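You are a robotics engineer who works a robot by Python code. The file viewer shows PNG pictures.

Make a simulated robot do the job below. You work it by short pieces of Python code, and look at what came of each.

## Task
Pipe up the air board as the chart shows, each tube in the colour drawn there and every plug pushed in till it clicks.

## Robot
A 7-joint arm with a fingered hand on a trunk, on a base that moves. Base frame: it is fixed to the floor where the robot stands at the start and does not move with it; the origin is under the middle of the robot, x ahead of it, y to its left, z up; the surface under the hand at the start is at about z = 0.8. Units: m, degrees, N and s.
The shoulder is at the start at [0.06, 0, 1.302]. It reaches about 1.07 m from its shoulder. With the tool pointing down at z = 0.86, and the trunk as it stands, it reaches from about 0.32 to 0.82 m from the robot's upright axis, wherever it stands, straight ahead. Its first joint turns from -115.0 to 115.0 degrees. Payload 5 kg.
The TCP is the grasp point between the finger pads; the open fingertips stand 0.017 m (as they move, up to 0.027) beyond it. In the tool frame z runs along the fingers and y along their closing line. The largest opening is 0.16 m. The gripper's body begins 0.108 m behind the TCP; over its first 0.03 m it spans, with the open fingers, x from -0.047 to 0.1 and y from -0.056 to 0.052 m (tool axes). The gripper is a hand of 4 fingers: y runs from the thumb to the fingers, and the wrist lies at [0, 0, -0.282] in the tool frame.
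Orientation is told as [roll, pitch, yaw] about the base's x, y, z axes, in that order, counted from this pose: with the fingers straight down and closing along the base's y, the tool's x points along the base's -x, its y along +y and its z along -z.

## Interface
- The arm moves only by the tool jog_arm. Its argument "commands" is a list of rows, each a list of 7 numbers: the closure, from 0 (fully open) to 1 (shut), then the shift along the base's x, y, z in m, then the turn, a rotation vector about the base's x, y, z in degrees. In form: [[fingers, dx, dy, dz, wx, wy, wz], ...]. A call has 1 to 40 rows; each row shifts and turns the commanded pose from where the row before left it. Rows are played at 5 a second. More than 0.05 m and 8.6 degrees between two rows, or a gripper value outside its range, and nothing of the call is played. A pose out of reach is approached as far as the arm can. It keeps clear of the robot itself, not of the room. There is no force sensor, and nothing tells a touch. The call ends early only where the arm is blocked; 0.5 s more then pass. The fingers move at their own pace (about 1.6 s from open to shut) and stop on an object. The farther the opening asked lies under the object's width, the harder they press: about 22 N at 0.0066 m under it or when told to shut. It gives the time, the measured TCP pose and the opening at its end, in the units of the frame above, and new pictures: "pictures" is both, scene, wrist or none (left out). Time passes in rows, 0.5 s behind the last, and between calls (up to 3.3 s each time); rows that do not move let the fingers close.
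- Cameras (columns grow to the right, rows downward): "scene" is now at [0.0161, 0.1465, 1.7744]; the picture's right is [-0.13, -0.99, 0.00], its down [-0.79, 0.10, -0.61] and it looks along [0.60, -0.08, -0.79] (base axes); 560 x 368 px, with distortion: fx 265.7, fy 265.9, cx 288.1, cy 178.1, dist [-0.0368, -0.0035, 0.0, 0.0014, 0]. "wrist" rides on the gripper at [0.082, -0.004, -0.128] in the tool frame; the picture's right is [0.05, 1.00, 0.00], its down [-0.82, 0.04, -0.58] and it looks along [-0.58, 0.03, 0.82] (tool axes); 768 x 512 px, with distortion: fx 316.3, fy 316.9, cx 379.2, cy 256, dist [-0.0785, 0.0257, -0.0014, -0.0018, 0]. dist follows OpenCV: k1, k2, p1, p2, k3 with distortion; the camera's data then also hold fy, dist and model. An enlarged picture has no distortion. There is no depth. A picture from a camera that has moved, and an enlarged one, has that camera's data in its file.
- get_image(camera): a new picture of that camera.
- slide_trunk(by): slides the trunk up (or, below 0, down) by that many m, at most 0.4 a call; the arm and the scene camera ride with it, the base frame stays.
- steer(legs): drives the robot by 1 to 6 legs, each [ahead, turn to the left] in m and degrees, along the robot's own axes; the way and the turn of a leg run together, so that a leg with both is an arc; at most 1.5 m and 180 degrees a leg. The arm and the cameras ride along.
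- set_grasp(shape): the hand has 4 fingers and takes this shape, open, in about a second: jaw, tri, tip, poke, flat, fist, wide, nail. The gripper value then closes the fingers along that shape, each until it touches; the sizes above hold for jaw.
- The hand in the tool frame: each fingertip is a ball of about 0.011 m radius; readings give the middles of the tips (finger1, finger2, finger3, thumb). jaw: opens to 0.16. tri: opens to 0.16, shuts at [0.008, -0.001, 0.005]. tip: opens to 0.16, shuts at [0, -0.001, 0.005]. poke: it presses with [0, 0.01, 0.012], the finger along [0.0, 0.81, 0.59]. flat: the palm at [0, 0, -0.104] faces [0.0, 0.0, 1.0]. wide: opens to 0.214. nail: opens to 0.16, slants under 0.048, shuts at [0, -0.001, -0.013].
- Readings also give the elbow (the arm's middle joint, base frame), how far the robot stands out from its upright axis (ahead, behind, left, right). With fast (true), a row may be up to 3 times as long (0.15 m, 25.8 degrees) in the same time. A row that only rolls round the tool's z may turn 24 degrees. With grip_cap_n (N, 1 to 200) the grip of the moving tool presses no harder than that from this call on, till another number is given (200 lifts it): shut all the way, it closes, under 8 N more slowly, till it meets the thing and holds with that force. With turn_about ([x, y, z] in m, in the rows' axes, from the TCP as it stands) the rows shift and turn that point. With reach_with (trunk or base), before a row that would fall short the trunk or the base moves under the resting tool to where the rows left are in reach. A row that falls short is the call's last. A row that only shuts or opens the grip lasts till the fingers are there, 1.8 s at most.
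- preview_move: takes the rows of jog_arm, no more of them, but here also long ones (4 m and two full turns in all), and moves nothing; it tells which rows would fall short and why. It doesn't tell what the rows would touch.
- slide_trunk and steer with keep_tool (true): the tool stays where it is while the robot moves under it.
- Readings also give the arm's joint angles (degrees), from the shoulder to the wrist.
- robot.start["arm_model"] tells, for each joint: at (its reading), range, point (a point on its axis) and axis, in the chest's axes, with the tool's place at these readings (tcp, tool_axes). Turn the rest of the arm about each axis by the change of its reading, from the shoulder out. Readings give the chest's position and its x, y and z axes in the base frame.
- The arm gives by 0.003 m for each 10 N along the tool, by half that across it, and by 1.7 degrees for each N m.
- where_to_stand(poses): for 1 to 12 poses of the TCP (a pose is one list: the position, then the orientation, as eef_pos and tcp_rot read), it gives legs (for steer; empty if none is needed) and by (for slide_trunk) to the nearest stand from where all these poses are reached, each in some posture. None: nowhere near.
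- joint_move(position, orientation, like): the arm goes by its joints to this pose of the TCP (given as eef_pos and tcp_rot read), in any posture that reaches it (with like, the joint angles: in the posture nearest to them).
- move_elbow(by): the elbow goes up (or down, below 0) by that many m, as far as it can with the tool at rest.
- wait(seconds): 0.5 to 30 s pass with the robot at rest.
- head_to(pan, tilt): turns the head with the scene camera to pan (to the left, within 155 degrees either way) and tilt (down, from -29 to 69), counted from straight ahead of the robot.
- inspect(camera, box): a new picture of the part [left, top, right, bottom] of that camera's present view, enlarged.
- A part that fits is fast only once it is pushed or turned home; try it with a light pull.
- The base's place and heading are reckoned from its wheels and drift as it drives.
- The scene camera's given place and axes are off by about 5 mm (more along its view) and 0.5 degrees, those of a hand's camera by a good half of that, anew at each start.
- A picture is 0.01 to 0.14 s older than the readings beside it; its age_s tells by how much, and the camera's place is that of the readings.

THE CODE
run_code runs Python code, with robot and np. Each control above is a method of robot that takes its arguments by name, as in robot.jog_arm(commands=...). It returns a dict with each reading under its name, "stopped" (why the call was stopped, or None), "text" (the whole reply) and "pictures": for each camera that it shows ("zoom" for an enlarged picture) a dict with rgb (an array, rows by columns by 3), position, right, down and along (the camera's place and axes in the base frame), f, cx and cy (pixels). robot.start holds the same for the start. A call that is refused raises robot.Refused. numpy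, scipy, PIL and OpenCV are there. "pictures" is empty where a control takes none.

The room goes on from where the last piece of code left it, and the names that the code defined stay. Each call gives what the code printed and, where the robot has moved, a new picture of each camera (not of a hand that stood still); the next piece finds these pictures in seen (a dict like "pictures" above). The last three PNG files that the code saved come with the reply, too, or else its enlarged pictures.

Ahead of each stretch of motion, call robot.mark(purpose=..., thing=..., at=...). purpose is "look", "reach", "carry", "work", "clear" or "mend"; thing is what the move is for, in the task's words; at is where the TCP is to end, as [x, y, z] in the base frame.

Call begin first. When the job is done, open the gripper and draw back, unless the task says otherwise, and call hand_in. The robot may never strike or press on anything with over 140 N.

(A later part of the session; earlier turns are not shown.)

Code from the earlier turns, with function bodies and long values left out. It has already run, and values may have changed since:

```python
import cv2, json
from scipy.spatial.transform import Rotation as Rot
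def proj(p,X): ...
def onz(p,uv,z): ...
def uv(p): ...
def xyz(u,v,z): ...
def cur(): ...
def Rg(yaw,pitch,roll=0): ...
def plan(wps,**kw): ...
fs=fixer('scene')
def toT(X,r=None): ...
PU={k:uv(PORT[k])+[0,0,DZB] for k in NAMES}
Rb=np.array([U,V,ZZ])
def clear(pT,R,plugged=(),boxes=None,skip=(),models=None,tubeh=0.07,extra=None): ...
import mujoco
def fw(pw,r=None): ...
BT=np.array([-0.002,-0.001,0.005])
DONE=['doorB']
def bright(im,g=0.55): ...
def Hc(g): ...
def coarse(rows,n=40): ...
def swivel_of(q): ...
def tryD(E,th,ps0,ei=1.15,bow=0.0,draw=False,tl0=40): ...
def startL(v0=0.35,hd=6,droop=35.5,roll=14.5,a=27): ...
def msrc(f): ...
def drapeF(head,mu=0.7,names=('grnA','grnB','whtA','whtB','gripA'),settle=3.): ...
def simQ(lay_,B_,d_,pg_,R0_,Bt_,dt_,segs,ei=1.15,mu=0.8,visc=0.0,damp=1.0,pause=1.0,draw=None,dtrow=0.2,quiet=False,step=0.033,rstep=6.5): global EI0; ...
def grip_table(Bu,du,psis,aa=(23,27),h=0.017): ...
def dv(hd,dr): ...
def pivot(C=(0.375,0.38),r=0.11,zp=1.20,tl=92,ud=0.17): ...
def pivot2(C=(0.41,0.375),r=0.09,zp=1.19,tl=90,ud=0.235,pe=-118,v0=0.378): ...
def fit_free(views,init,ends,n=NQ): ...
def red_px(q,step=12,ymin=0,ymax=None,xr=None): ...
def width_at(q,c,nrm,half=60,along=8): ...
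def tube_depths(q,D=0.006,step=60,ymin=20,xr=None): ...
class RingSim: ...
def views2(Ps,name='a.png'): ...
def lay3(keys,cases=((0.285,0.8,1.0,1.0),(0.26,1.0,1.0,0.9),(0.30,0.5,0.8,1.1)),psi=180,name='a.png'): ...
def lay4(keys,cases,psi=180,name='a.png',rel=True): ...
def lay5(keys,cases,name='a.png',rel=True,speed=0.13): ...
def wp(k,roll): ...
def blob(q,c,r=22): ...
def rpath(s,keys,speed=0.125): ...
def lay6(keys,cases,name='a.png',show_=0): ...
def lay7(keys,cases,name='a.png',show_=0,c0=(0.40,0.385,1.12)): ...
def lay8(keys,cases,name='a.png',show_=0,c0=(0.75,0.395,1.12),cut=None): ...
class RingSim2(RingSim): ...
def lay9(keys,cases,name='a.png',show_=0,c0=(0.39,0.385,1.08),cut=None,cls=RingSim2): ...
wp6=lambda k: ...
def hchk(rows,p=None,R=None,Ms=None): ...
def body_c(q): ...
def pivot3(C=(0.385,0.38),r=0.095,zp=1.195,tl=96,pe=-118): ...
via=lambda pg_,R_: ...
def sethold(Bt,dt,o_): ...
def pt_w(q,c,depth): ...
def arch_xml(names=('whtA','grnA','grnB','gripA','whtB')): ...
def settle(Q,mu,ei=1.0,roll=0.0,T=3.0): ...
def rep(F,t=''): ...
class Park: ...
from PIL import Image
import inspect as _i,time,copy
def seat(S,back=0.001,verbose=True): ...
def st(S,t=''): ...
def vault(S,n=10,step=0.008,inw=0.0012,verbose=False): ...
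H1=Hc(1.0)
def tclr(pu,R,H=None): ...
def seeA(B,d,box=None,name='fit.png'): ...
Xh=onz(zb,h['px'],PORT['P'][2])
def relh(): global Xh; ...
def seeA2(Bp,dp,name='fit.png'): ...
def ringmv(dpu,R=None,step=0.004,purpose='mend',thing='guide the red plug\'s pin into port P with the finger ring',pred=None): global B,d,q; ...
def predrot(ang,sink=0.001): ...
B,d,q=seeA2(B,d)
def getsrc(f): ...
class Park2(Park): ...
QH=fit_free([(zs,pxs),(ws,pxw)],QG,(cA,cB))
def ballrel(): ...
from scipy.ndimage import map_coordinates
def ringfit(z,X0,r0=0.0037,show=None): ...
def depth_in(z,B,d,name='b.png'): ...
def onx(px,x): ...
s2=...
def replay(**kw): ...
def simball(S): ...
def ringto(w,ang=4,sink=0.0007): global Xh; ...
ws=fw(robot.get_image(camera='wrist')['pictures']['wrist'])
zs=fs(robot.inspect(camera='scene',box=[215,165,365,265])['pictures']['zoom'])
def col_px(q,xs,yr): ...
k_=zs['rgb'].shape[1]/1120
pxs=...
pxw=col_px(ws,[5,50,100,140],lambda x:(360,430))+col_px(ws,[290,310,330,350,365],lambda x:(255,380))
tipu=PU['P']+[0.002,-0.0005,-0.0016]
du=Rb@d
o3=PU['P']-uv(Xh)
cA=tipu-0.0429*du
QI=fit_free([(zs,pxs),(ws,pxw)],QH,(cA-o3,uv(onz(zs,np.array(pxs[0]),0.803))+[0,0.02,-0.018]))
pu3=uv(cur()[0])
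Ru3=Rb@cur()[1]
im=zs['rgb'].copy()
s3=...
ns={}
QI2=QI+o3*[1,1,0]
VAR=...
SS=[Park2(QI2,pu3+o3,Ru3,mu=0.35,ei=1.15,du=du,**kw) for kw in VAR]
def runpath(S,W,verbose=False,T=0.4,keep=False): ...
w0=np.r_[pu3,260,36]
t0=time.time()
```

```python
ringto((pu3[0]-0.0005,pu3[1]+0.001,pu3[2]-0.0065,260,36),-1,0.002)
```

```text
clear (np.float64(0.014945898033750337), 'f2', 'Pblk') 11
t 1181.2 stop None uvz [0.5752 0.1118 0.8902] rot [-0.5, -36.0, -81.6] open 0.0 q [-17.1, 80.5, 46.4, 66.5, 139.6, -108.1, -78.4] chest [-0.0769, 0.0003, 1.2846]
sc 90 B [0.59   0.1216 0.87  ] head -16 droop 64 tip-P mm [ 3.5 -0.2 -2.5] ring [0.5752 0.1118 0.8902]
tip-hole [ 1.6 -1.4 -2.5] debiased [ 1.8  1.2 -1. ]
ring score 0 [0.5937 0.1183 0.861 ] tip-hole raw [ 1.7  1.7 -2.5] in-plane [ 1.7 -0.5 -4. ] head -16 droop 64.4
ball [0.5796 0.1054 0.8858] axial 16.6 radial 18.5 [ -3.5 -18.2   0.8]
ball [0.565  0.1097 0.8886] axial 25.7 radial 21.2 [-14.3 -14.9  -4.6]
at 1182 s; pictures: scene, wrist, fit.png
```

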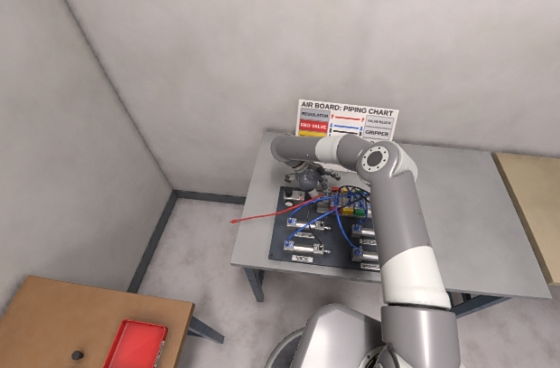

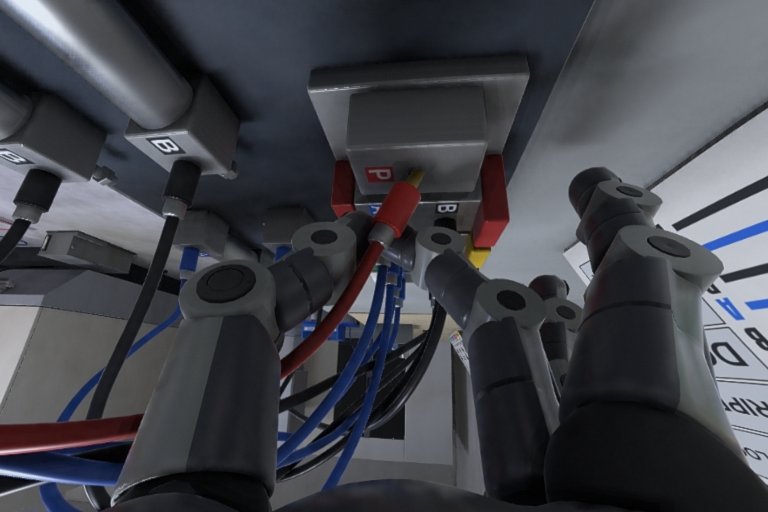

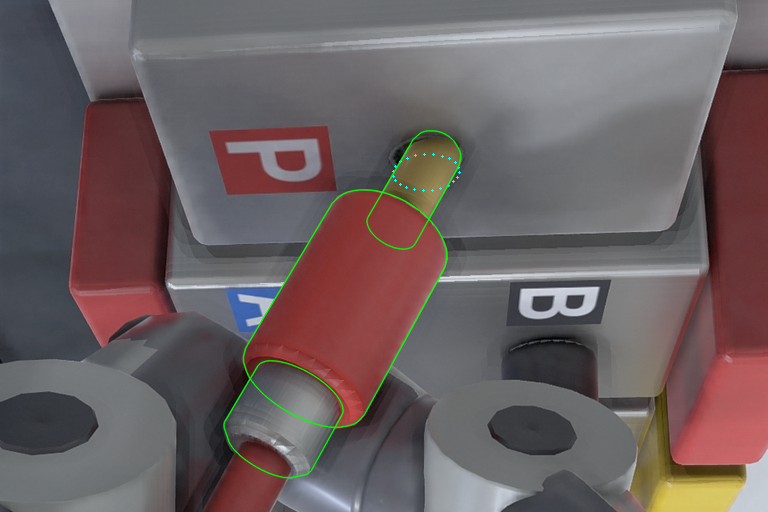

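```python
Xh=xyz(0.5937,0.1212,0.861)
zc=fw(robot.inspect(camera='wrist',box=[350,135,478,220])['pictures']['zoom'])
def ringfit(z,X0,r0=0.0037,show=None):
    im=z['rgb'].astype(float);g=cv2.GaussianBlur(im.mean(2),(0,0),0.8);yel=cv2.dilate(((im[...,0]-im[...,2]>12)).astype(np.uint8),np.ones((5,5),np.uint8))>0
    th=np.linspace(0,2*np.pi,72,endpoint=False);best=None
    def sc(x,r):
        o=[]
        for rr in(r,r-0.0007,r+0.0007): 
            c=proj(z,x+rr*np.c_[np.cos(th),np.sin(th),0*th]);o.append(map_coordinates(g,[c[:,1],c[:,0]],order=1))
            if rr==r: m=~yel[np.clip(c[:,1].astype(int),0,g.shape[0]-1),np.clip(c[:,0].astype(int),0,g.shape[1]-1)]
        return (np.clip(o[0]-o[1],-10,30)+np.clip(o[0]-o[2],-10,10))[m].sum()
    for st_,n in((0.0003,7),(0.00005,6)):
        for i in range(-n,n+1):
            for j in range(-n,n+1):
                x=X0+[i*st_,j*st_,0];s=sc(x,r0)
                if best is None or s>best[0]: best=(s,x)
        X0=best[1]
    return best
Xh=depth_in(zc,B,d,name='b.png');c=proj(zc,Xh).astype(int)
Image.fromarray(bright(zc['rgb'],0.6)[c[1]-80:c[1]+100,c[0]-135:c[0]+135]).resize((1080,720),Image.BICUBIC).save('a.png')
zb=fw(robot.inspect(camera='wrist',box=[280,150,520,310])['pictures']['zoom']);Image.fromarray(bright(zb['rgb'],0.55)).save('c.png')
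```

```text
ring score 480 [0.5936 0.1216 0.861 ] tip-hole raw [ 1.8 -1.3 -2.5] in-plane [ 1.8 -0.5 -1.9] head -16 droop 64.4
at 1186 s; pictures: b.png, a.png, c.png
```

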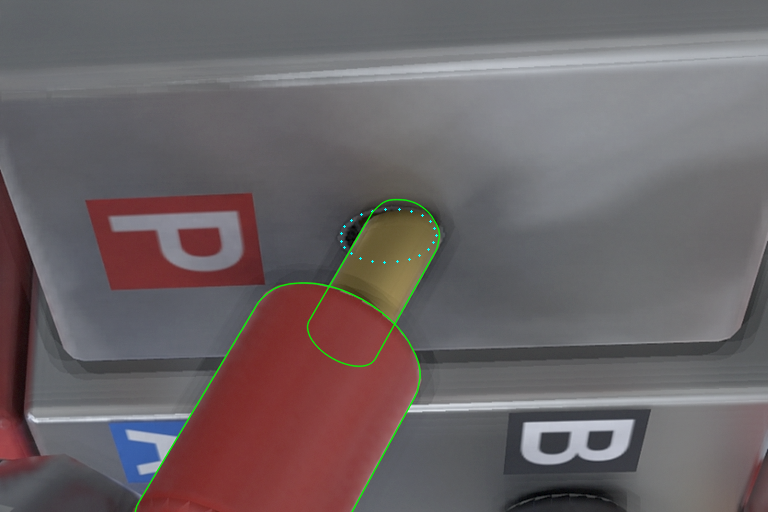

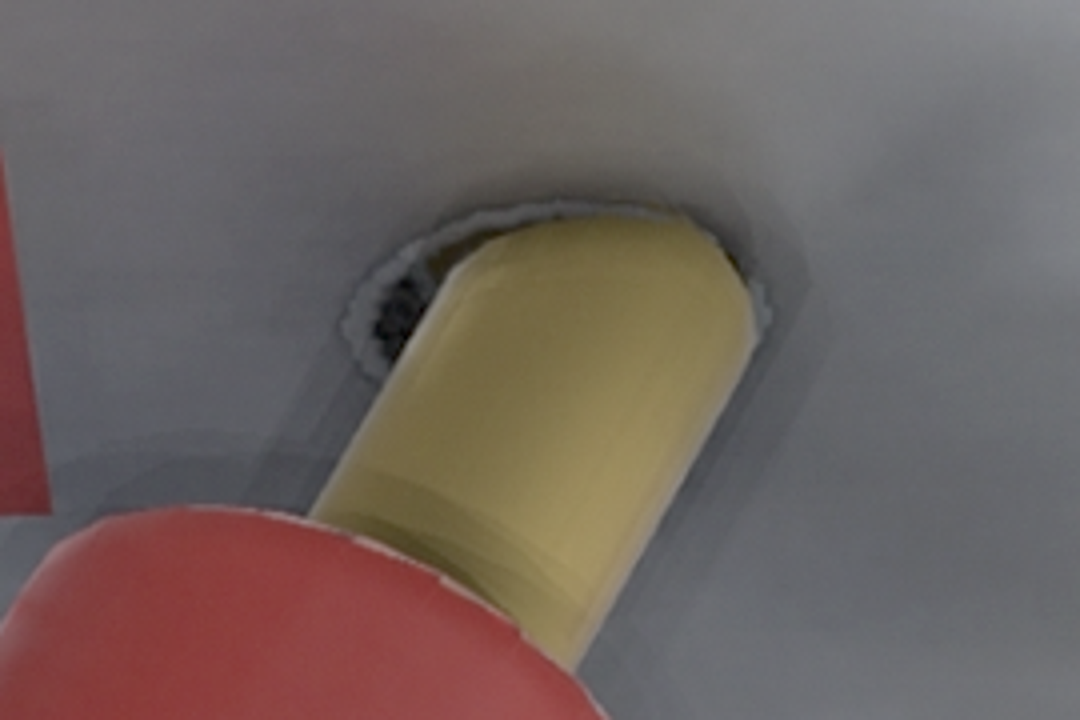

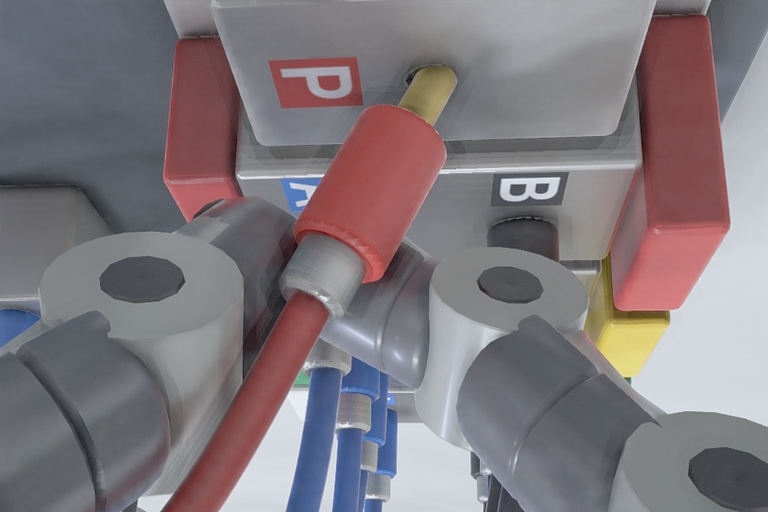

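```python
s4=s3.replace("mup=0.6,du=None):","mup=0.6,du=None,fr=0.0,fd=0.0):")
i0=s4.index("    for bb in(");i1=s4.index("    Q=fabrik")
s4=s4[:i0]+"""    ro=0.007;HA=''
    for bb in([b[0],c[0]-ro,b[2],b[3]],[c[0]+ro,b[1],b[2],b[3]],[b[0],b[1],b[2],c[1]-ro],[b[0],b[1],c[1]+ro,b[3]]): w+='<geom type="box" pos="%f %f 0.8305" size="%f %f 0.0305" contype="1" conaffinity="0"/>'%((bb[0]+bb[1])/2,(bb[2]+bb[3])/2,(bb[1]-bb[0])/2,(bb[3]-bb[2])/2)
    HA='<mesh name="hw" vertex="%s"/>'%' '.join(F([x,y,z]) for x,z in((rh,-0.02),(rh,-fd-1e-5),(rh+fr+1e-5,0),(0.011,0),(0.011,-0.02)) for y in(-0.004,0.004))
    for an in range(0,360,45): w+='<geom type="mesh" mesh="hw" pos="%s" euler="0 0 %d" contype="1" conaffinity="0"/>'%(F(c),an)
"""+s4[i1:]
s4=s4.replace("AS='<asset>'+","AS='<asset>'+HA+")
ns={};exec(s4,globals(),ns);Park2.__init__=ns['__init__']
w1=np.r_[uv(cur()[0]),260,36];t0=time.time()
VAR=(dict(ch=0.0002,rh=0.0031,fr=0.002,fd=0.002,mup=0.5),dict(ch=0,rh=0.0031,fr=0.002,fd=0.002,mup=0.5),dict(ch=0.0016,rh=0.0031,fr=0.001,fd=0.001,mup=0.6),dict(ch=0.0002,rh=0.0032,fr=0.001,fd=0.001,mup=0.5),dict(ch=0,rh=0.0031,fr=0.0012,fd=0.0012,mup=0.9),dict(ch=0.0002,rh=0.0031,fr=0.0017,fd=0.003,mup=0.7))
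SS=[]
for kw in VAR:
    S=Park2(QI2,pu3+o3,Ru3,mu=0.35,ei=1.15,du=du,mur=0.75,**kw);print(kw);st(S);S.d0=copy.copy(S.d);runpath(S,[w1],keep=True);st(S);SS.append(S)
print(time.time()-t0)
```

```text
{'ch': 0.0002, 'rh': 0.0031, 'fr': 0.002, 'fd': 0.002, 'mup': 0.5}
 ring [0.574 0.11  0.896] hold 0.0 tip [ 2.2 -0.2 -1.5] head -9 droop 67 other [0.491 0.482 0.775]
 ring [0.573 0.111 0.89 ] hold 0.0 tip [ 2.1 -0.3 -1.6] head -15 droop 63 other [0.492 0.482 0.772]
{'ch': 0, 'rh': 0.0031, 'fr': 0.002, 'fd': 0.002, 'mup': 0.5}
 ring [0.574 0.11  0.896] hold 0.0 tip [ 4.1  1.2 -0.7] head -4 droop 65 other [0.491 0.482 0.775]
 ring [0.573 0.111 0.89 ] hold 0.0 tip [ 4.   0.9 -0.9] head -10 droop 61 other [0.492 0.483 0.772]
{'ch': 0.0016, 'rh': 0.0031, 'fr': 0.001, 'fd': 0.001, 'mup': 0.6}
 ring [0.574 0.11  0.896] hold 0.0 tip [ 2.  -0.3 -1.4] head -10 droop 67 other [0.491 0.482 0.775]
 ring [0.573 0.111 0.89 ] hold 0.0 tip [ 1.2 -0.3 -3.5] head -14 droop 65 other [0.493 0.482 0.772]
{'ch': 0.0002, 'rh': 0.0032, 'fr': 0.001, 'fd': 0.001, 'mup': 0.5}
 ring [0.574 0.11  0.896] hold 0.0 tip [ 1.6 -0.3 -1. ] head -10 droop 67 other [0.491 0.482 0.775]
 ring [0.573 0.111 0.89 ] hold 0.0 tip [ 1.5 -0.3 -1.2] head -15 droop 63 other [0.492 0.482 0.771]
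{'ch': 0, 'rh': 0.0031, 'fr': 0.0012, 'fd': 0.0012, 'mup': 0.9}
 ring [0.574 0.11  0.896] hold 0.0 tip [ 2.7  0.1 -1.3] head -8 droop 66 other [0.491 0.482 0.775]
 ring [0.573 0.111 0.89 ] hold 0.0 tip [ 2.7  0.3 -1.4] head -12 droop 63 other [0.492 0.482 0.772]
{'ch': 0.0002, 'rh': 0.0031, 'fr': 0.0017, 'fd': 0.003, 'mup': 0.7}
 ring [0.574 0.11  0.896] hold 0.0 tip [ 2.1 -0.2 -1.5] head -9 droop 67 other [0.491 0.482 0.775]
 ring [0.573 0.111 0.89 ] hold 0.0 tip [ 1.6  0.1 -2.2] head -13 droop 64 other [0.492 0.482 0.772]
9.581287384033203
at 1186 s; pictures: none, as the robot has not moved
```

```python
SS4=[SS[i] for i in(0,3,5,4)]
def tryp(W,SSx=None,verbose=False):
    o=[]
    for S in SSx or SS4:
        z=runpath(S,W,T=0.35,verbose=verbose);P=S.pts();dn=(P[0]-P[1])/0.03;o.append((z.round(1).tolist(),int(np.degrees(np.arctan2(dn[1],dn[0]))),int(np.degrees(np.arcsin(-dn[2])))))
    return o
t0=time.time()
cands={'E':[(0.582,0.110,0.889,262,38),(0.589,0.108,0.887,264,40),(0.595,0.107,0.885,266,42),(0.592,0.107,0.881,266,42)],
'F':[(0.582,0.111,0.892,266,40),(0.589,0.109,0.892,272,44),(0.595,0.108,0.890,274,46),(0.592,0.108,0.885,274,46)],
'G':[(0.582,0.111,0.892,264,35),(0.589,0.109,0.891,268,33),(0.594,0.108,0.889,268,33),(0.591,0.107,0.885,268,33)],
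'H':[(0.583,0.112,0.895,260,40),(0.590,0.112,0.897,260,44),(0.596,0.110,0.896,260,46),(0.594,0.110,0.890,260,46)]}
for k,W in cands.items(): print(k,tryp(W))
print(time.time()-t0);tryp(cands['F'],SS4[:1],True)
```

```text
E [([-1.1, 4.0, 4.0, 4.0], -15, 52), ([4.0, 4.0, 4.0, 4.0], -9, 51), ([-1.5, 4.0, 4.0, 4.0], -16, 52), ([-1.0, -0.3, 4.0, 4.0], -18, 60)]
F [([-0.7, 4.0, 4.0, 4.0], -10, 51), ([0.3, 4.0, 4.0, 4.0], -8, 50), ([-1.4, -0.5, -0.2, -0.3], -37, 69), ([-1.0, -0.7, -0.6, -0.7], -33, 68)]
G [([4.0, 4.0, 4.0, 4.0], 9, 54), ([4.0, 4.0, 4.0, 4.0], 9, 55), ([-1.1, 4.0, 4.0, 4.0], 9, 56), ([-0.5, -0.2, 4.0, 4.0], 8, 58)]
H [([4.0, 4.0, 4.0, 4.0], -21, 54), ([4.0, 4.0, 4.0, 4.0], -21, 54), ([4.0, 4.0, 4.0, 4.0], -24, 55), ([4.0, 4.0, 4.0, 4.0], -22, 56)]
25.695971727371216
   ring [0.58  0.11  0.892] hold 0.0 tip [ 3.1 -0.4 -0.7] head -13 droop 68 other [0.491 0.484 0.771]
      ['ax 14.1 rad 18.1', 'ax 22.5 rad 19.7'] [([4, -6, -12], np.float64(0.04)), ([4, -6, -12], np.float64(0.04)), ([4, -6, -12], np.float64(0.05)), ([7, 6, -1], np.float64(0.12)), ([7, 6, -1], np.float64(0.13)), ([7, 6, -1], np.float64(0.1)), ([-2, -11, -24], np.float64(0.16)), ([-2, -11, -24], np.float64(0.16)), ([-13, -44, -65], np.float64(0.36))]
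   ring [0.587 0.108 0.892] hold 0.0 tip [11.6 -0.4  1.6] head -8 droop 64 other [0.489 0.485 0.771]
      ['ax 13.0 rad 18.9', 'ax 22.4 rad 20.8'] [([7, 8, -3], np.float64(0.06)), ([7, 8, -3], np.float64(0.06)), ([7, 8, -3], np.float64(0.06)), ([7, 8, -3], np.float64(0.06)), ([7, 8, -3], np.float64(0.06)), ([-2, -11, -24], np.float64(0.14)), ([-2, -11, -24], np.float64(0.14)), ([-13, -45, -66], np.float64(0.22))]
   ring [0.593 0.107 0.89 ] hold 0.0 tip [18.7 -1.1  1.4] head -8 droop 60 other [0.488 0.485 0.77 ]
      ['ax 11.6 rad 19.4', 'ax 21.7 rad 21.6'] [([8, 9, -4], np.float64(0.06)), ([8, 9, -4], np.float64(0.05)), ([8, 9, -4], np.float64(0.06)), ([8, 9, -4], np.float64(0.06)), ([8, 9, -4], np.float64(0.05)), ([-2, -11, -25], np.float64(0.1)), ([-2, -11, -25], np.float64(0.1)), ([-13, -44, -67], np.float64(0.27))]
   ring [0.59  0.107 0.885] hold 0.0 tip [19.1 -0.4  1.7] head -11 droop 52 other [0.488 0.486 0.768]
      ['ax 8.0 rad 20.7', 'ax 19.8 rad 23.8'] [([-13, -44, -66], np.float64(0.28))]
at 1186 s; pictures: none, as the robot has not moved
```

```python
i0=s4.index("    for pts_ in(");i1=s4.index("""    w+='<body name="h\"""")
s5=s4[:i0]+"""    for nm,sg,rr_,pts_ in(('th',-1,0.0115,([-0.002,-0.0105,0.0036],[-0.002,-0.0228,-0.018],[-0.002,-0.048,-0.050],[-0.002,-0.031,-0.105])),('fi',1,0.0105,([-0.002,0.0065,0.0062],[-0.002,0.025,-0.015],[-0.002,0.041,-0.053],[-0.002,0.029,-0.105]))):
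        hs+='<body name="%s"><joint name="%s" type="slide" axis="0 %d 0" damping="30" armature="0.1"/>'%(nm,nm,sg)
        for a_,b_ in zip(pts_[:-1],pts_[1:]): hs+='<geom type="capsule" fromto="%s %s" size="%f" %s/>'%(F(a_),F(b_),rr_,H.replace('mass="0.1"','mass="0.003"'))
        hs+='</body>'
"""+s4[i1:]
s5=s5.replace("</equality></mujoco>","""</equality><actuator><position joint="th" kp="5000"/><position joint="fi" kp="5000"/></actuator></mujoco>""").replace("""size="0.047 0.055 0.025" %s/></body><body name="m\"""","""size="0.047 0.055 0.025" %s/></body><body name="m\"""")
s5=s5.replace("""%(F(pu),F(qh),hs,H,F(pu),F(qh))""","""%(F(pu),F(qh),hs,H.replace('mass="0.1"','mass="3"'),F(pu),F(qh))""")
class Park3(Park):
    def mvg(s,p,R,o,T,cap=8):
        """o: gap between the tip balls (m); the gap stops closing at the force cap"""
        p0=s.d.mocap_pos[0].copy();r0=Rot.from_quat(np.roll(s.d.mocap_quat[0],-1));rv=(Rot.from_matrix(R)*r0.inv()).as_rotvec();n=max(1,int(T/0.01));qs_=np.roll((Rot.from_rotvec(np.outer(np.arange(1,n+1)/n,rv))*r0).as_quat(),1,axis=1)
        c0=s.d.ctrl[0];c1=(o+0.005)/2
        for j in range(n):
            s.d.mocap_pos[0]=p0+(p-p0)*(j+1)/n;s.d.mocap_quat[0]=qs_[j];c=s.d.ctrl[0]
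            if c1>c0: c=c0+(c1-c0)*(j+1)/n
            else: c=max(c-0.0003,c1,s.d.actuator_length.mean()-cap/5000)
            s.d.ctrl[:]=c;mujoco.mj_step(s.m,s.d,5)
    def release(s):
        for nm in('h','th','fi'): b=s.m.body(nm).id;s.m.geom_contype[s.m.geom_bodyid==b]=0;s.m.body_contype[b]=0
    def rel(s):
        P=s.pts();dn=(P[0]-P[1])/0.03;hp=s.d.body('h').xpos;hR=s.d.body('h').xmat.reshape(3,3);Bt=hR.T@(P[0]-hp);dt=hR.T@dn;hh=(Bt-BT)@dt;off=Bt-hh*dt-BT;n=np.cross([0,1,0],dt);n/=np.linalg.norm(n)
        e=(s.tip()-PU['P'])*1e3
        return 'tip %s head %.0f droop %.0f | a %.0f skew %.0f h %.1f off %.1f y %.1f gap %.1f'%(e.round(1),np.degrees(np.arctan2(dn[1],dn[0])),np.degrees(np.arcsin(-dn[2])),np.degrees(np.arctan2(dt[0],dt[2])),np.degrees(np.arcsin(dt[1])),hh*1e3,off@n*1e3,off[1]*1e3,s.d.actuator_length.sum()*1e3-5)
ns={};exec(s5,globals(),ns);Park3.__init__=ns['__init__']
VAR=(dict(ch=0.0002,rh=0.0031,fr=0.002,fd=0.002,mup=0.5,mur=0.75),dict(ch=0.0002,rh=0.0032,fr=0.001,fd=0.001,mup=0.5,mur=0.9),dict(ch=0.0002,rh=0.0031,fr=0.0017,fd=0.003,mup=0.7,mur=1.0))
SP=[];Rw=lambda w:Rb@Rg(w[3]+18,-w[4],w[5] if len(w)>5 else 0)
for kw in VAR:
    S=Park3(QI2,pu3+o3,Ru3,mu=0.35,ei=1.15,du=du,**kw);S.mvg(w1[:3]+o3,Rw(w1),-0.005,0.4);S.rest(0.3);print(S.rel());S.d0=copy.copy(S.d);SP.append(S)
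Bt=toT(B);dt=cur()[1].T@d;hh=(Bt-BT)@dt;off=Bt-hh*dt-BT;n=np.cross([0,1,0],dt);print('real a %.0f skew %.0f h %.1f off %.1f y %.1f'%(np.degrees(np.arctan2(dt[0],dt[2])),np.degrees(np.arcsin(dt[1])),hh*1e3,off@n/np.linalg.norm(n)*1e3,off[1]*1e3),w1)
```

```text
tip [ 2.  -0.3 -1.6] head -12 droop 61 | a 35 skew 29 h 20.8 off 17.8 y 3.5 gap -4.9
tip [ 0.7 -0.1 -2.5] head -11 droop 63 | a 36 skew 27 h 21.0 off 17.5 y 3.1 gap -4.9
tip [ 0.9 -0.2 -3.5] head -11 droop 64 | a 36 skew 26 h 22.0 off 17.4 y 2.9 gap -4.9
real a 33 skew 26 h 20.8 off 17.6 y 5.0 [  0.5752   0.1118   0.8902 260.      36.    ]
at 1186 s; pictures: none, as the robot has not moved
```

```python
def runw(S,W,verbose=True,T=0.4,base=None):
    S.d=copy.copy(base if base is not None else S.d0)
    for w in W:
        S.mvg(np.array(w[:3])+o3,Rw(w),w[6],w[7] if len(w)>7 else T,cap=w[8] if len(w)>8 else 8)
        if verbose: print('   ',S.rel())
t0=time.time()
cands={'T1':[(0.583,0.115,0.889,260,36,0,0.0064),(0.587,0.121,0.887,260,36,0,0.0136),(0.590,0.128,0.885,260,36,0,0.021),(0.590,0.128,0.885,260,36,0,0.021,1.0)],
'T2':[(0.582,0.116,0.889,258,34,0,0.0064),(0.586,0.123,0.887,256,32,0,0.0136),(0.589,0.130,0.885,254,30,0,0.021),(0.589,0.130,0.885,254,30,0,0.021,1.0)]}
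for k,W in cands.items():
    print(k)
    for S in SP: runw(S,W);print()
print(time.time()-t0)
```

```text
T1
    tip [8.4 0.8 2.2] head -10 droop 56 | a 36 skew 34 h 16.7 off 15.0 y 2.3 gap 6.3
    tip [11.1  4.7  2.6] head -12 droop 54 | a 35 skew 36 h 14.0 off 13.3 y 2.1 gap 13.6
    tip [8.  2.7 2.4] head -21 droop 53 | a 28 skew 36 h 9.6 off 5.6 y 0.1 gap 21.0
    tip [7.9 2.6 2.4] head -21 droop 54 | a 28 skew 36 h 9.5 off 5.4 y 0.1 gap 21.0

    tip [ 0.7 -0.2 -2.7] head -16 droop 66 | a 33 skew 24 h 16.6 off 14.1 y -0.8 gap 6.5
    tip [ 0.6 -0.4 -2.6] head -35 droop 65 | a 25 skew 22 h 12.6 off 10.9 y -1.4 gap 13.7
    tip [ 0.8 -0.2 -1.7] head -45 droop 62 | a 19 skew 23 h 10.2 off 5.7 y -2.4 gap 21.1
    tip [ 0.9 -0.5 -1.4] head -43 droop 62 | a 20 skew 23 h 10.1 off 4.8 y -2.1 gap 21.1

    tip [ 1.2 -0.3 -3.1] head -14 droop 66 | a 34 skew 24 h 17.3 off 13.7 y -0.7 gap 6.5
    tip [ 1.8 -0.2 -1.8] head -30 droop 64 | a 27 skew 24 h 12.5 off 10.4 y -0.9 gap 13.7
    tip [ 6.1 -0.6  1.9] head -28 droop 56 | a 24 skew 32 h 9.5 off 3.4 y -0.1 gap 21.0
    tip [ 6.3 -0.1  2. ] head -26 droop 56 | a 25 skew 33 h 9.5 off 3.4 y -0.0 gap 21.1

T2
    tip [8.1 2.  2.5] head -9 droop 56 | a 36 skew 33 h 16.8 off 15.2 y 2.6 gap 6.3
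    tip [12.9  7.8  4.2] head -10 droop 54 | a 35 skew 36 h 14.5 off 14.4 y 3.4 gap 13.6
    tip [14.8 12.8  5.2] head -11 droop 52 | a 34 skew 38 h 11.6 off 12.7 y 3.5 gap 21.0
    tip [15.4 13.3  5.7] head -10 droop 51 | a 35 skew 38 h 11.6 off 13.1 y 3.9 gap 21.0

    tip [ 0.7 -0.2 -2.6] head -19 droop 65 | a 31 skew 25 h 16.6 off 13.7 y -0.4 gap 6.5
    tip [ 0.6 -0.2 -2.4] head -38 droop 64 | a 21 skew 23 h 12.8 off 9.6 y -0.6 gap 13.7
    tip [ 3.6 -0.6  0.7] head -31 droop 58 | a 21 skew 31 h 10.3 off 1.1 y -0.2 gap 21.0
    tip [ 3.7 -0.5  0.7] head -31 droop 58 | a 21 skew 31 h 10.3 off 1.0 y -0.2 gap 21.1

    tip [ 1.7 -0.3 -2.4] head -16 droop 64 | a 32 skew 26 h 17.1 off 13.3 y -0.2 gap 6.5
    tip [ 2.2 -0.2 -1.3] head -33 droop 63 | a 23 skew 26 h 12.6 off 9.1 y -0.0 gap 13.7
    tip [4.1 0.5 1. ] head -31 droop 57 | a 21 skew 31 h 9.9 off 2.4 y -0.2 gap 21.0
    tip [4.2 0.8 1.1] head -30 droop 57 | a 21 skew 31 h 9.9 off 2.3 y -0.1 gap 21.1

12.048548460006714
at 1186 s; pictures: none, as the robot has not moved
```

```python
def servo(S,w,h=0.014,off=0.0,yy=0.0):
    P=S.pts();dn=(P[0]-P[1])/0.03;Ru=Rw(w);n=np.cross(Ru[:,1],dn);n/=np.linalg.norm(n);w=list(w);w[:3]=P[0]-h*dn-off*n-Ru@(BT+[0,yy,0])-o3;return w
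t0=time.time()
for ro in(0,12):
  print('roll',ro)
  for S in SP:
    W=[(0.580,0.115,0.890,260,36,ro/3,0.0064),(0.583,0.122,0.890,260,36,ro*2/3,0.0136),(0.586,0.130,0.889,260,36,ro,0.021)]
    runw(S,W);w=list(W[-1])
    for i in range(2):
        w=servo(S,w,h=0.014,yy=-0.0005);S.mvg(np.array(w[:3])+o3,Rw(w),0.021,0.4);S.rest(0.3);print(' s ',np.round(w[:3],4),S.rel())
    for i in range(3): S.mvg(np.array(w[:3])+o3,Rw(w),0,0.5,cap=10);print(' c ',S.rel())
    print()
print(time.time()-t0)
for ro in(0,12,20): print(ro,clear(np.array(w[:3]),Rg(278,-36,ro),DONE,models=[Hc(0.86)]),tclr(w[:3],Rg(278,-36,ro),Hc(0.86)))
```

```text
roll 0
    tip [7.8 1.3 3.3] head -9 droop 55 | a 37 skew 35 h 18.0 off 15.7 y 3.4 gap 6.3
    tip [10.4  7.   6.2] head -10 droop 53 | a 36 skew 37 h 15.5 off 14.7 y 3.6 gap 13.6
    tip [ 9.  10.9  6.3] head -14 droop 53 | a 33 skew 37 h 12.0 off 10.8 y 2.1 gap 21.0
 s  [0.5892 0.1405 0.8916] tip [ 7.  14.2  7.8] head -22 droop 55 | a 28 skew 34 h 10.6 off 4.7 y -0.1 gap 21.1
 s  [0.5886 0.1457 0.8936] tip [ 6.3 19.4  9.7] head -22 droop 55 | a 28 skew 34 h 10.6 off 4.7 y -0.1 gap 21.1
 c  tip [10.5 32.7  2.5] head -9 droop 64 | a 37 skew 26 h 18.3 off 15.3 y 1.3 gap 0.1
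 c  tip [11.8 33.   3. ] head -8 droop 62 | a 37 skew 28 h 18.6 off 15.6 y 1.6 gap 0.1
 c  tip [12.5 33.2  3.3] head -8 droop 62 | a 37 skew 28 h 18.7 off 15.8 y 1.9 gap 0.0

    tip [ 4.  -0.3  0.6] head -11 droop 58 | a 35 skew 32 h 17.8 off 14.1 y 1.3 gap 6.3
    tip [4.7 3.1 2.8] head -15 droop 56 | a 33 skew 33 h 14.8 off 11.2 y 0.5 gap 13.6
    tip [4.3 4.1 4.9] head -22 droop 54 | a 28 skew 35 h 11.1 off 5.4 y -0.2 gap 21.0
 s  [0.5856 0.1357 0.8904] tip [3.9 9.8 6.3] head -22 droop 54 | a 28 skew 35 h 11.1 off 5.2 y -0.2 gap 21.0
 s  [0.5852 0.1414 0.8919] tip [ 3.5 15.6  7.8] head -22 droop 54 | a 28 skew 35 h 11.0 off 5.2 y -0.2 gap 21.0
 c  tip [-4.  19.6  1.2] head -45 droop 75 | a 28 skew 12 h 13.5 off 8.9 y -0.0 gap 10.3
 c  tip [-4.5 19.8  1.1] head -48 droop 76 | a 28 skew 11 h 13.5 off 9.1 y -0.0 gap 10.0
 c  tip [-5. 20.  1.] head -51 droop 77 | a 28 skew 10 h 13.5 off 9.2 y -0.0 gap 9.6

    tip [ 2.3 -0.9 -1.2] head -12 droop 61 | a 35 skew 29 h 18.6 off 13.4 y 0.5 gap 6.4
    tip [3.9 1.5 1.3] head -17 droop 57 | a 32 skew 33 h 15.7 off 10.1 y -0.3 gap 13.6
    tip [4.9 3.8 4. ] head -22 droop 53 | a 28 skew 36 h 12.2 off 5.3 y -0.4 gap 21.0
 s  [0.5859 0.1354 0.8894] tip [4.8 9.2 4.5] head -21 droop 53 | a 28 skew 36 h 12.1 off 5.1 y -0.4 gap 21.0
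 s  [0.5859 0.1407 0.8899] tip [ 4.8 14.6  4.9] head -21 droop 54 | a 28 skew 36 h 12.1 off 5.1 y -0.4 gap 21.0
 c  tip [ 2.3 15.   1.2] head -28 droop 63 | a 27 skew 26 h 14.0 off 6.0 y 0.0 gap 16.3
 c  tip [ 2.  15.1  1.1] head -30 droop 63 | a 27 skew 25 h 13.9 off 6.2 y 0.1 gap 15.9
 c  tip [ 1.7 15.2  1.1] head -31 droop 64 | a 26 skew 24 h 13.7 off 6.4 y 0.1 gap 15.6

roll 12
    tip [9.  0.8 4.3] head -9 droop 52 | a 37 skew 34 h 18.0 off 15.5 y 3.0 gap 6.3
    tip [9.7 4.  6.4] head -12 droop 47 | a 34 skew 35 h 14.9 off 12.4 y 1.3 gap 13.6
    tip [9.1 3.6 8.2] head -20 droop 41 | a 27 skew 36 h 11.1 off 5.8 y -0.2 gap 21.0
 s  [0.5854 0.1361 0.89  ] tip [8.4 9.7 9.2] head -20 droop 41 | a 27 skew 36 h 11.1 off 5.6 y -0.2 gap 21.0
 s  [0.5848 0.1422 0.8911] tip [ 7.8 15.7 10.2] head -20 droop 42 | a 27 skew 36 h 11.1 off 5.5 y -0.2 gap 21.0
 c  tip [12.9 27.8  2.7] head -10 droop 52 | a 36 skew 26 h 19.1 off 15.2 y 1.1 gap 0.1
 c  tip [13.2 28.1  3. ] head -9 droop 52 | a 37 skew 26 h 19.2 off 15.3 y 1.2 gap 0.0
 c  tip [13.5 28.2  3.1] head -9 droop 51 | a 37 skew 27 h 19.2 off 15.3 y 1.3 gap 0.0

    tip [ 4.2 -1.2  0.9] head -12 droop 56 | a 35 skew 30 h 17.6 off 13.5 y 0.6 gap 6.3
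    tip [7.3 1.1 4.4] head -16 droop 48 | a 31 skew 33 h 14.8 off 10.4 y -0.1 gap 13.6
    tip [9.5 3.6 8. ] head -19 droop 41 | a 27 skew 37 h 11.5 off 5.9 y -0.2 gap 21.0
 s  [0.5857 0.1361 0.8896] tip [9.1 9.8 8.6] head -19 droop 41 | a 28 skew 36 h 11.5 off 5.8 y -0.3 gap 21.0
 s  [0.5853 0.1422 0.8903] tip [ 8.7 15.9  9.2] head -19 droop 41 | a 28 skew 36 h 11.5 off 5.7 y -0.3 gap 21.0
 c  tip [ 5.7 18.9  1.3] head -25 droop 59 | a 28 skew 18 h 15.1 off 8.9 y 0.2 gap 11.6
 c  tip [ 5.6 19.   1.3] head -25 droop 59 | a 28 skew 18 h 15.0 off 9.1 y 0.2 gap 11.3
 c  tip [ 5.5 19.1  1.3] head -25 droop 59 | a 28 skew 18 h 14.9 off 9.2 y 0.2 gap 11.1

    tip [ 2.2 -0.6 -1.9] head -13 droop 60 | a 35 skew 26 h 18.8 off 14.0 y -0.6 gap 6.4
    tip [ 2.4 -0.3 -1.2] head -29 droop 55 | a 25 skew 25 h 15.8 off 11.8 y -2.3 gap 13.8
    tip [5.7 0.2 2.1] head -33 droop 48 | a 19 skew 27 h 13.8 off 6.5 y -2.1 gap 21.0
 s  [0.5859 0.1359 0.886 ] tip [8.2 3.8 3.3] head -25 droop 43 | a 23 skew 33 h 13.2 off 2.0 y -0.6 gap 21.1
 s  [0.5858 0.1379 0.8857] tip [8.  5.9 2.9] head -25 droop 43 | a 23 skew 33 h 13.2 off 2.0 y -0.6 gap 21.1
 c  tip [7.6 5.5 1.8] head -27 droop 46 | a 22 skew 30 h 13.9 off 2.0 y -0.3 gap 19.6
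 c  tip [7.5 5.4 1.8] head -28 droop 46 | a 22 skew 29 h 13.8 off 2.1 y -0.2 gap 19.5
 c  tip [7.3 5.4 1.7] head -28 droop 47 | a 22 skew 29 h 13.7 off 2.2 y -0.1 gap 19.4

20.88599443435669
0 (np.float64(0.010642642021058456), 'f2', 'Pblk') 31
12 (np.float64(0.006157334661314549), 'thumb', 'Pblk') 36
20 (np.float64(0.003331391635325285), 'thumb', 'Pblk') 23
at 1186 s; pictures: none, as the robot has not moved
```

```python
from concurrent.futures import ThreadPoolExecutor
def relv(s):
    P=s.pts();dn=(P[0]-P[1])/0.03;hp=s.d.body('h').xpos;hR=s.d.body('h').xmat.reshape(3,3);Bt=hR.T@(P[0]-hp);dt=hR.T@dn;hh=(Bt-BT)@dt;off=Bt-hh*dt-BT;n=np.cross([0,1,0],dt);n/=np.linalg.norm(n)
    return dict(e=(s.tip()-PU['P'])*1e3,a=np.degrees(np.arctan2(dt[0],dt[2])),sk=np.degrees(np.arcsin(dt[1])),h=hh*1e3,off=off@n*1e3,y=off[1]*1e3,droop=np.degrees(np.arcsin(-dn[2])))
def mkW(x):
    e=np.array([x[0]*1e-3,x[1]*1e-3,x[2]*1e-3,x[3],x[4]]);m=np.array([x[5]*1e-3,x[6]*1e-3,x[7]*1e-3,x[8],x[9]])
    return [tuple(w1+e*f+m)+(0,o) if f<1 else tuple(w1+e)+(0,o) for f,o in((1/3,0.0064),(2/3,0.0136),(1,0.020))]
def cost1(S,x):
    runw(S,mkW(x),verbose=False,T=0.3);S.rest(0.15);r=relv(S)
    return max(r['e'][2]+1.8,0)*2.5+max(np.hypot(*r['e'][:2])-2,0)+abs(r['off']-2)*0.6+max(r['sk']-15,0)*0.15+max(abs(r['h']-14)-1.5,0)*0.7+max(abs(r['y'])-2,0)
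def cem(costf,mu,sg,its,n,SSx,tmax=170):
    t0=time.time();rng=np.random.default_rng(int(t0));mu=np.array(mu,float);sg=np.array(sg,float);allr=[]
    with ThreadPoolExecutor(3) as ex:
        for it in range(its):
            X=np.vstack([mu,mu+sg*rng.standard_normal((n-1,len(mu)))]);C=np.array(list(ex.map(lambda S:[costf(S,x) for x in X],SSx)));c=C.mean(0)*0.6+C.max(0)*0.4
            allr+=list(zip(c,X,C.T));allr.sort(key=lambda r:r[0]);E=np.array([r[1] for r in allr[:5]]);mu=E.mean(0);sg=0.6*sg+0.4*E.std(0)*1.2;print(it,'mean-c %.1f best %.1f'%(c[0],allr[0][0]),allr[0][2].round(1),mu.round(1),'%.0fs'%(time.time()-t0))
            if time.time()-t0>tmax: break
    return mu,sg,allr
mu1,sg1,al1=cem(cost1,[12,17,-3,-4,-8,0,0,-1,0,0],[3,3,2,8,6,1.5,2,1.5,3,3],8,16,SP,tmax=120)
```

```text
0 mean-c 37.9 best 14.6 [21.4  6.1  2.5] [10.  17.  -3.8 -7.1 -3.5 -0.4 -1.1 -1.7  1.3  2.2] 25s
1 mean-c 21.2 best 14.6 [21.4  6.1  2.5] [ 9.  16.9 -4.9 -3.7 -3.  -1.6 -1.7 -1.1  0.4  2.6] 50s
2 mean-c 23.1 best 14.6 [21.4  6.1  2.5] [ 8.4 15.6 -4.9 -0.  -4.8 -2.5 -1.8 -1.1  2.9  2.6] 76s
3 mean-c 14.6 best 9.9 [10.4 10.3  7.9] [ 7.8 14.5 -4.9 -1.4 -5.3 -2.9  0.3 -0.7  3.4  2.5] 103s
4 mean-c 12.0 best 9.9 [10.4 10.3  7.9] [ 7.1 13.6 -5.3 -1.3 -6.1 -2.8  0.3 -1.1  4.6  2. ] 132s
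at 1186 s; pictures: none, as the robot has not moved
```

```python
mu1,sg1,al2=cem(cost1,mu1,np.maximum(sg1,[2,2,1.5,5,4,1,1.5,1,2,2]),8,16,SP,tmax=130)
al=sorted(al1+al2,key=lambda r:r[0]);xb=al[0][1];print(xb.round(1),np.round(mkW(xb),4))
for S in SP: runw(S,mkW(xb),T=0.3);S.rest(0.5);print(' r ',S.rel())
```

```text
0 mean-c 11.5 best 11.2 [14.9  6.3  4.9] [ 7.  12.9 -4.9 -2.8 -6.5 -2.9  0.3 -1.4  4.9  1.4] 29s
1 mean-c 11.7 best 10.7 [15.1  4.4  4. ] [ 7.  12.4 -5.3 -2.2 -7.3 -2.9  0.8 -0.6  4.7  1.2] 55s
2 mean-c 9.7 best 9.7 [12.9  4.9  4.8] [ 7.3 12.3 -5.5 -2.8 -7.6 -3.2  0.3 -0.5  4.6  0.7] 85s
3 mean-c 13.7 best 9.4 [10.8  7.1  7.2] [ 6.8 11.1 -5.4 -2.5 -9.3 -3.   0.6 -0.5  4.2  1.1] 114s
4 mean-c 9.7 best 9.4 [10.8  7.1  7.2] [ 7.  11.1 -5.4 -2.9 -9.4 -3.   0.9 -0.7  4.2  0.4] 144s
[  6.6   9.3  -5.6  -3.7 -10.8  -2.6   0.3  -0.5   5.    2.1] [[  0.5748   0.1152   0.8879 263.745   34.5507   0.       0.0064]
 [  0.577    0.1183   0.886  262.516   30.9585   0.       0.0136]
 [  0.5819   0.1211   0.8846 256.3132  25.2234   0.       0.02  ]]
    tip [1.9 3.6 1.3] head -2 droop 55 | a 38 skew 35 h 18.2 off 15.4 y 2.7 gap 6.3
    tip [1.  4.7 1.6] head -1 droop 54 | a 36 skew 36 h 14.8 off 12.7 y 1.5 gap 13.6
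    tip [-0.1 -1.1  0.2] head -11 droop 57 | a 27 skew 33 h 10.8 off 5.5 y -0.1 gap 20.0
 r  tip [-0.3 -1.2  0.2] head -11 droop 58 | a 27 skew 32 h 10.6 off 5.1 y -0.1 gap 20.0
    tip [ 0.7  0.4 -1.2] head -13 droop 55 | a 30 skew 34 h 18.2 off 15.2 y 2.3 gap 6.2
    tip [ 0.8  0.2 -1.2] head -17 droop 52 | a 24 skew 37 h 15.2 off 12.9 y 1.0 gap 13.5
    tip [ 0.8 -0.4 -1.3] head -8 droop 57 | a 29 skew 33 h 12.6 off 5.7 y -0.3 gap 20.0
 r  tip [ 1.  -0.5 -0.9] head -8 droop 57 | a 29 skew 33 h 12.3 off 5.5 y -0.1 gap 20.0
    tip [ 1.5  1.1 -1.1] head -10 droop 55 | a 32 skew 35 h 18.8 off 15.3 y 2.4 gap 6.3
    tip [ 1.5  1.4 -0.7] head -13 droop 52 | a 27 skew 38 h 15.5 off 13.1 y 1.2 gap 13.5
    tip [ 0.3 -1.5 -0.9] head -11 droop 57 | a 27 skew 33 h 12.0 off 5.2 y -0.2 gap 20.0
 r  tip [ 0.3 -1.5 -0.9] head -11 droop 57 | a 27 skew 33 h 11.9 off 5.0 y -0.2 gap 20.0
at 1186 s; pictures: none, as the robot has not moved
```

```python
def mkW(x):
    e=np.array([x[0]*1e-3,x[1]*1e-3,x[2]*1e-3,x[3],x[4]]);m=np.array([x[5]*1e-3,x[6]*1e-3,x[7]*1e-3,x[8],x[9]])
    return [tuple(w1+e*f+m)+(0,o) if f<1 else tuple(w1+e)+(0,o) for f,o in((1/3,0.010),(2/3,0.020),(1,0.028))]
def cost1(S,x):
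    runw(S,mkW(x),verbose=False,T=0.3);S.rest(0.15);r=relv(S)
    return max(r['e'][2]+1.5,0)*2.5+max(np.hypot(*r['e'][:2])-2,0)+abs(r['off']-0.5)*0.6+max(r['sk']-15,0)*0.2+max(abs(r['h']-13)-1.5,0)*0.7+max(abs(r['y'])-4,0)
for x in([11,15,-4,-3,-9,-1,0,0,0,0],[13,17,-4,0,-8,-1,-1,0,0,0]):
    for S in SP: runw(S,mkW(x),T=0.3);S.rest(0.3);print(' r ',S.rel())
mu1,sg1,al1=cem(cost1,[11,14,-4,-2,-9,-1,0,-0.5,2,0],[2.5,2.5,1.5,6,4,1.5,1.5,1,3,2],8,16,SP,tmax=120)
```

```text
tip [6.6 3.6 4.2] head -6 droop 54 | a 37 skew 36 h 17.3 off 15.5 y 3.8 gap 9.9
    tip [8.2 6.7 6.7] head -5 droop 52 | a 35 skew 38 h 13.3 off 13.2 y 3.6 gap 19.9
    tip [ -6.1 -33.   13.5] head -43 droop 44 | a -0 skew 39 h 11.6 off -25.4 y -4.4 gap 27.9
 r  tip [-52.  -13.9 -31.2] head -86 droop -6 | a -69 skew 16 h -5.2 off 55.2 y -40.1 gap 28.0
    tip [3.4 2.2 2. ] head -8 droop 56 | a 35 skew 34 h 16.8 off 14.0 y 2.1 gap 9.9
    tip [ 0.8 -0.   2.8] head -13 droop 56 | a 29 skew 34 h 11.7 off 7.0 y 0.2 gap 19.9
    tip [-17.3 -51.   24.3] head -51 droop 34 | a -16 skew 41 h 15.7 off -40.6 y -14.5 gap 27.9
 r  tip [-17.1 -51.2  24.4] head -50 droop 31 | a -18 skew 43 h 16.3 off -39.6 y -15.4 gap 28.0
    tip [2.8 1.5 0.5] head -9 droop 57 | a 34 skew 33 h 17.7 off 13.5 y 1.5 gap 9.9
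    tip [ 0.4 -1.7  1.7] head -15 droop 56 | a 28 skew 34 h 12.5 off 5.7 y -0.3 gap 19.9
    tip [-14.3 -52.8  32.2] head -51 droop 30 | a -20 skew 43 h 15.9 off -44.5 y -12.1 gap 27.9
 r  tip [-14.  -53.2  33.4] head -51 droop 29 | a -21 skew 44 h 16.4 off -44.9 y -12.4 gap 28.0
    tip [6.9 3.5 4.2] head -5 droop 54 | a 37 skew 36 h 17.1 off 15.4 y 3.7 gap 9.9
    tip [8.3 7.  6. ] head -4 droop 52 | a 35 skew 38 h 13.1 off 12.6 y 3.0 gap 19.9
    tip [-10.8 -53.9  24.7] head -48 droop 17 | a -35 skew 49 h 25.0 off -27.9 y -21.8 gap 28.0
 r  tip [-64.4   8.5 -42. ] head -86 droop 0 | a -62 skew 14 h -21.4 off 63.7 y -55.2 gap 28.0
    tip [3.4 1.9 1.9] head -8 droop 56 | a 35 skew 34 h 16.7 off 13.9 y 1.9 gap 9.9
    tip [ 1.3 -0.7  2.7] head -14 droop 56 | a 28 skew 34 h 11.4 off 6.0 y -0.2 gap 19.9
    tip [-14.5 -52.4  32.3] head -51 droop 30 | a -21 skew 41 h 15.7 off -44.6 y -16.2 gap 27.9
 r  tip [-14.  -53.2  33.9] head -51 droop 27 | a -23 skew 42 h 16.6 off -45.0 y -16.8 gap 28.0
    tip [2.7 0.8 0.1] head -9 droop 57 | a 34 skew 33 h 17.5 off 13.1 y 1.1 gap 9.9
    tip [ 2.  -1.1  1.9] head -14 droop 55 | a 28 skew 34 h 12.6 off 5.8 y -0.3 gap 19.9
    tip [-14.3 -52.4  29.8] head -51 droop 31 | a -20 skew 41 h 16.4 off -43.6 y -16.3 gap 27.9
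 r  tip [-14.  -52.9  31.1] head -50 droop 29 | a -21 skew 42 h 16.6 off -44.3 y -16.5 gap 28.0
0 mean-c 171.0 best 114.1 [ 61.   51.  152.8] [12.4 12.2 -5.3 -4.6 -9.8 -1.8  0.8 -0.6  0.9 -1. ] 26s
1 mean-c 141.8 best 107.7 [ 94.5 109.7 111.5] [ 11.6  13.2  -5.   -7.2 -11.7  -2.1   0.3  -0.2   1.3  -1.3] 51s
2 mean-c 110.5 best 60.7 [67.9 56.9 42.8] [ 11.5  13.9  -4.9  -7.1 -14.2  -1.5   0.5  -0.7  -0.9  -1.6] 77s
3 mean-c 133.6 best 42.3 [49.2 43.4 20.3] [ 11.3  14.1  -4.1  -7.8 -15.1  -1.2   0.4   0.3  -1.8  -2.4] 104s
4 mean-c 91.0 best 42.3 [49.2 43.4 20.3] [  9.4  13.5  -4.   -8.6 -12.7  -0.6  -0.4   1.3  -1.9  -1.9] 131s
at 1186 s; pictures: none, as the robot has not moved
```

```python
t0=time.time();p,R=cur()
def freehang(S,psi,lean,ro,gap=-0.005):
    W=[tuple(w1+np.array([0.006,-0.001,0.008,(psi-260)/2,(lean-36)/2]))+(ro/2,gap,0.5),(0.59,0.109,0.905,psi,lean,ro,gap,0.5)]
    runw(S,W,verbose=False);S.rest(0.4);return S.rel()
for psi in(260,275,290):
  for lean,ro in((36,-12),(36,-24),(26,-24),(46,-24)):
    Rn=Rg(psi+18,-lean,ro);pn=xyz(0.59,0.107,0.89);rows=plan([(pn,Rn,1)]);t=robot.preview_move(commands=coarse(rows))['text'].split('\n')[0]
    print(psi,lean,ro,freehang(SP[1],psi,lean,ro),'|',int(1e3*clear(uv(pn),Rn,DONE,models=[H1])[0]),tclr(uv(pn),Rn),t[:60])
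print(time.time()-t0)
```

```text
260 36 -12 tip [12.8  1.  11.1] head 3 droop 71 | a 41 skew 30 h 22.1 off 18.5 y 3.9 gap -5.0 | 11 14 every row is in reach
260 36 -24 tip [ 6.6  3.9 10.3] head 37 droop 80 | a 44 skew 30 h 22.0 off 18.7 y 3.8 gap -5.0 | 9 24 every row is in reach
260 26 -24 tip [ 8.9  7.  13.7] head 52 droop 75 | a 41 skew 30 h 20.7 off 19.1 y 4.8 gap -4.9 | 8 21 every row is in reach
260 46 -24 tip [ 4.7 -2.2  6.8] head -38 droop 82 | a 42 skew 31 h 22.5 off 18.7 y 3.9 gap -5.0 | 6 25 would fall short: row 5 (row 5: the arm is stretched; short 
275 36 -12 tip [ 9.2  6.7 12.3] head 25 droop 70 | a 44 skew 31 h 22.4 off 18.8 y 3.8 gap -5.0 | 11 3 every row is in reach
275 36 -24 tip [ 3.   6.5 10.3] head 48 droop 79 | a 45 skew 32 h 22.3 off 19.0 y 3.9 gap -5.0 | 9 16 every row is in reach
275 26 -24 tip [ 3.6  9.6 13.8] head 64 droop 74 | a 42 skew 31 h 21.0 off 18.8 y 4.0 gap -4.9 | 8 16 every row is in reach
275 46 -24 tip [ 1.4 -0.3  6.8] head -23 droop 83 | a 42 skew 30 h 22.5 off 18.6 y 3.9 gap -5.0 | 0 16 every row is in reach
290 36 -12 tip [ 4.1  9.3 13.1] head 39 droop 69 | a 44 skew 31 h 21.7 off 18.9 y 3.9 gap -4.9 | 11 -1 every row is in reach
290 36 -24 tip [-1.   8.4 11. ] head 59 droop 78 | a 45 skew 33 h 22.1 off 19.4 y 4.2 gap -5.0 | 9 7 every row is in reach
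290 26 -24 tip [-2.1 12.1 14.3] head 80 droop 72 | a 44 skew 32 h 21.6 off 19.0 y 4.0 gap -4.9 | 8 6 every row is in reach
290 46 -24 tip [-0.9  2.4  7. ] head 5 droop 82 | a 44 skew 32 h 23.0 off 19.1 y 4.2 gap -5.0 | 6 7 every row is in reach
90.28082370758057
at 1209 s; pictures: scene, wrist
```

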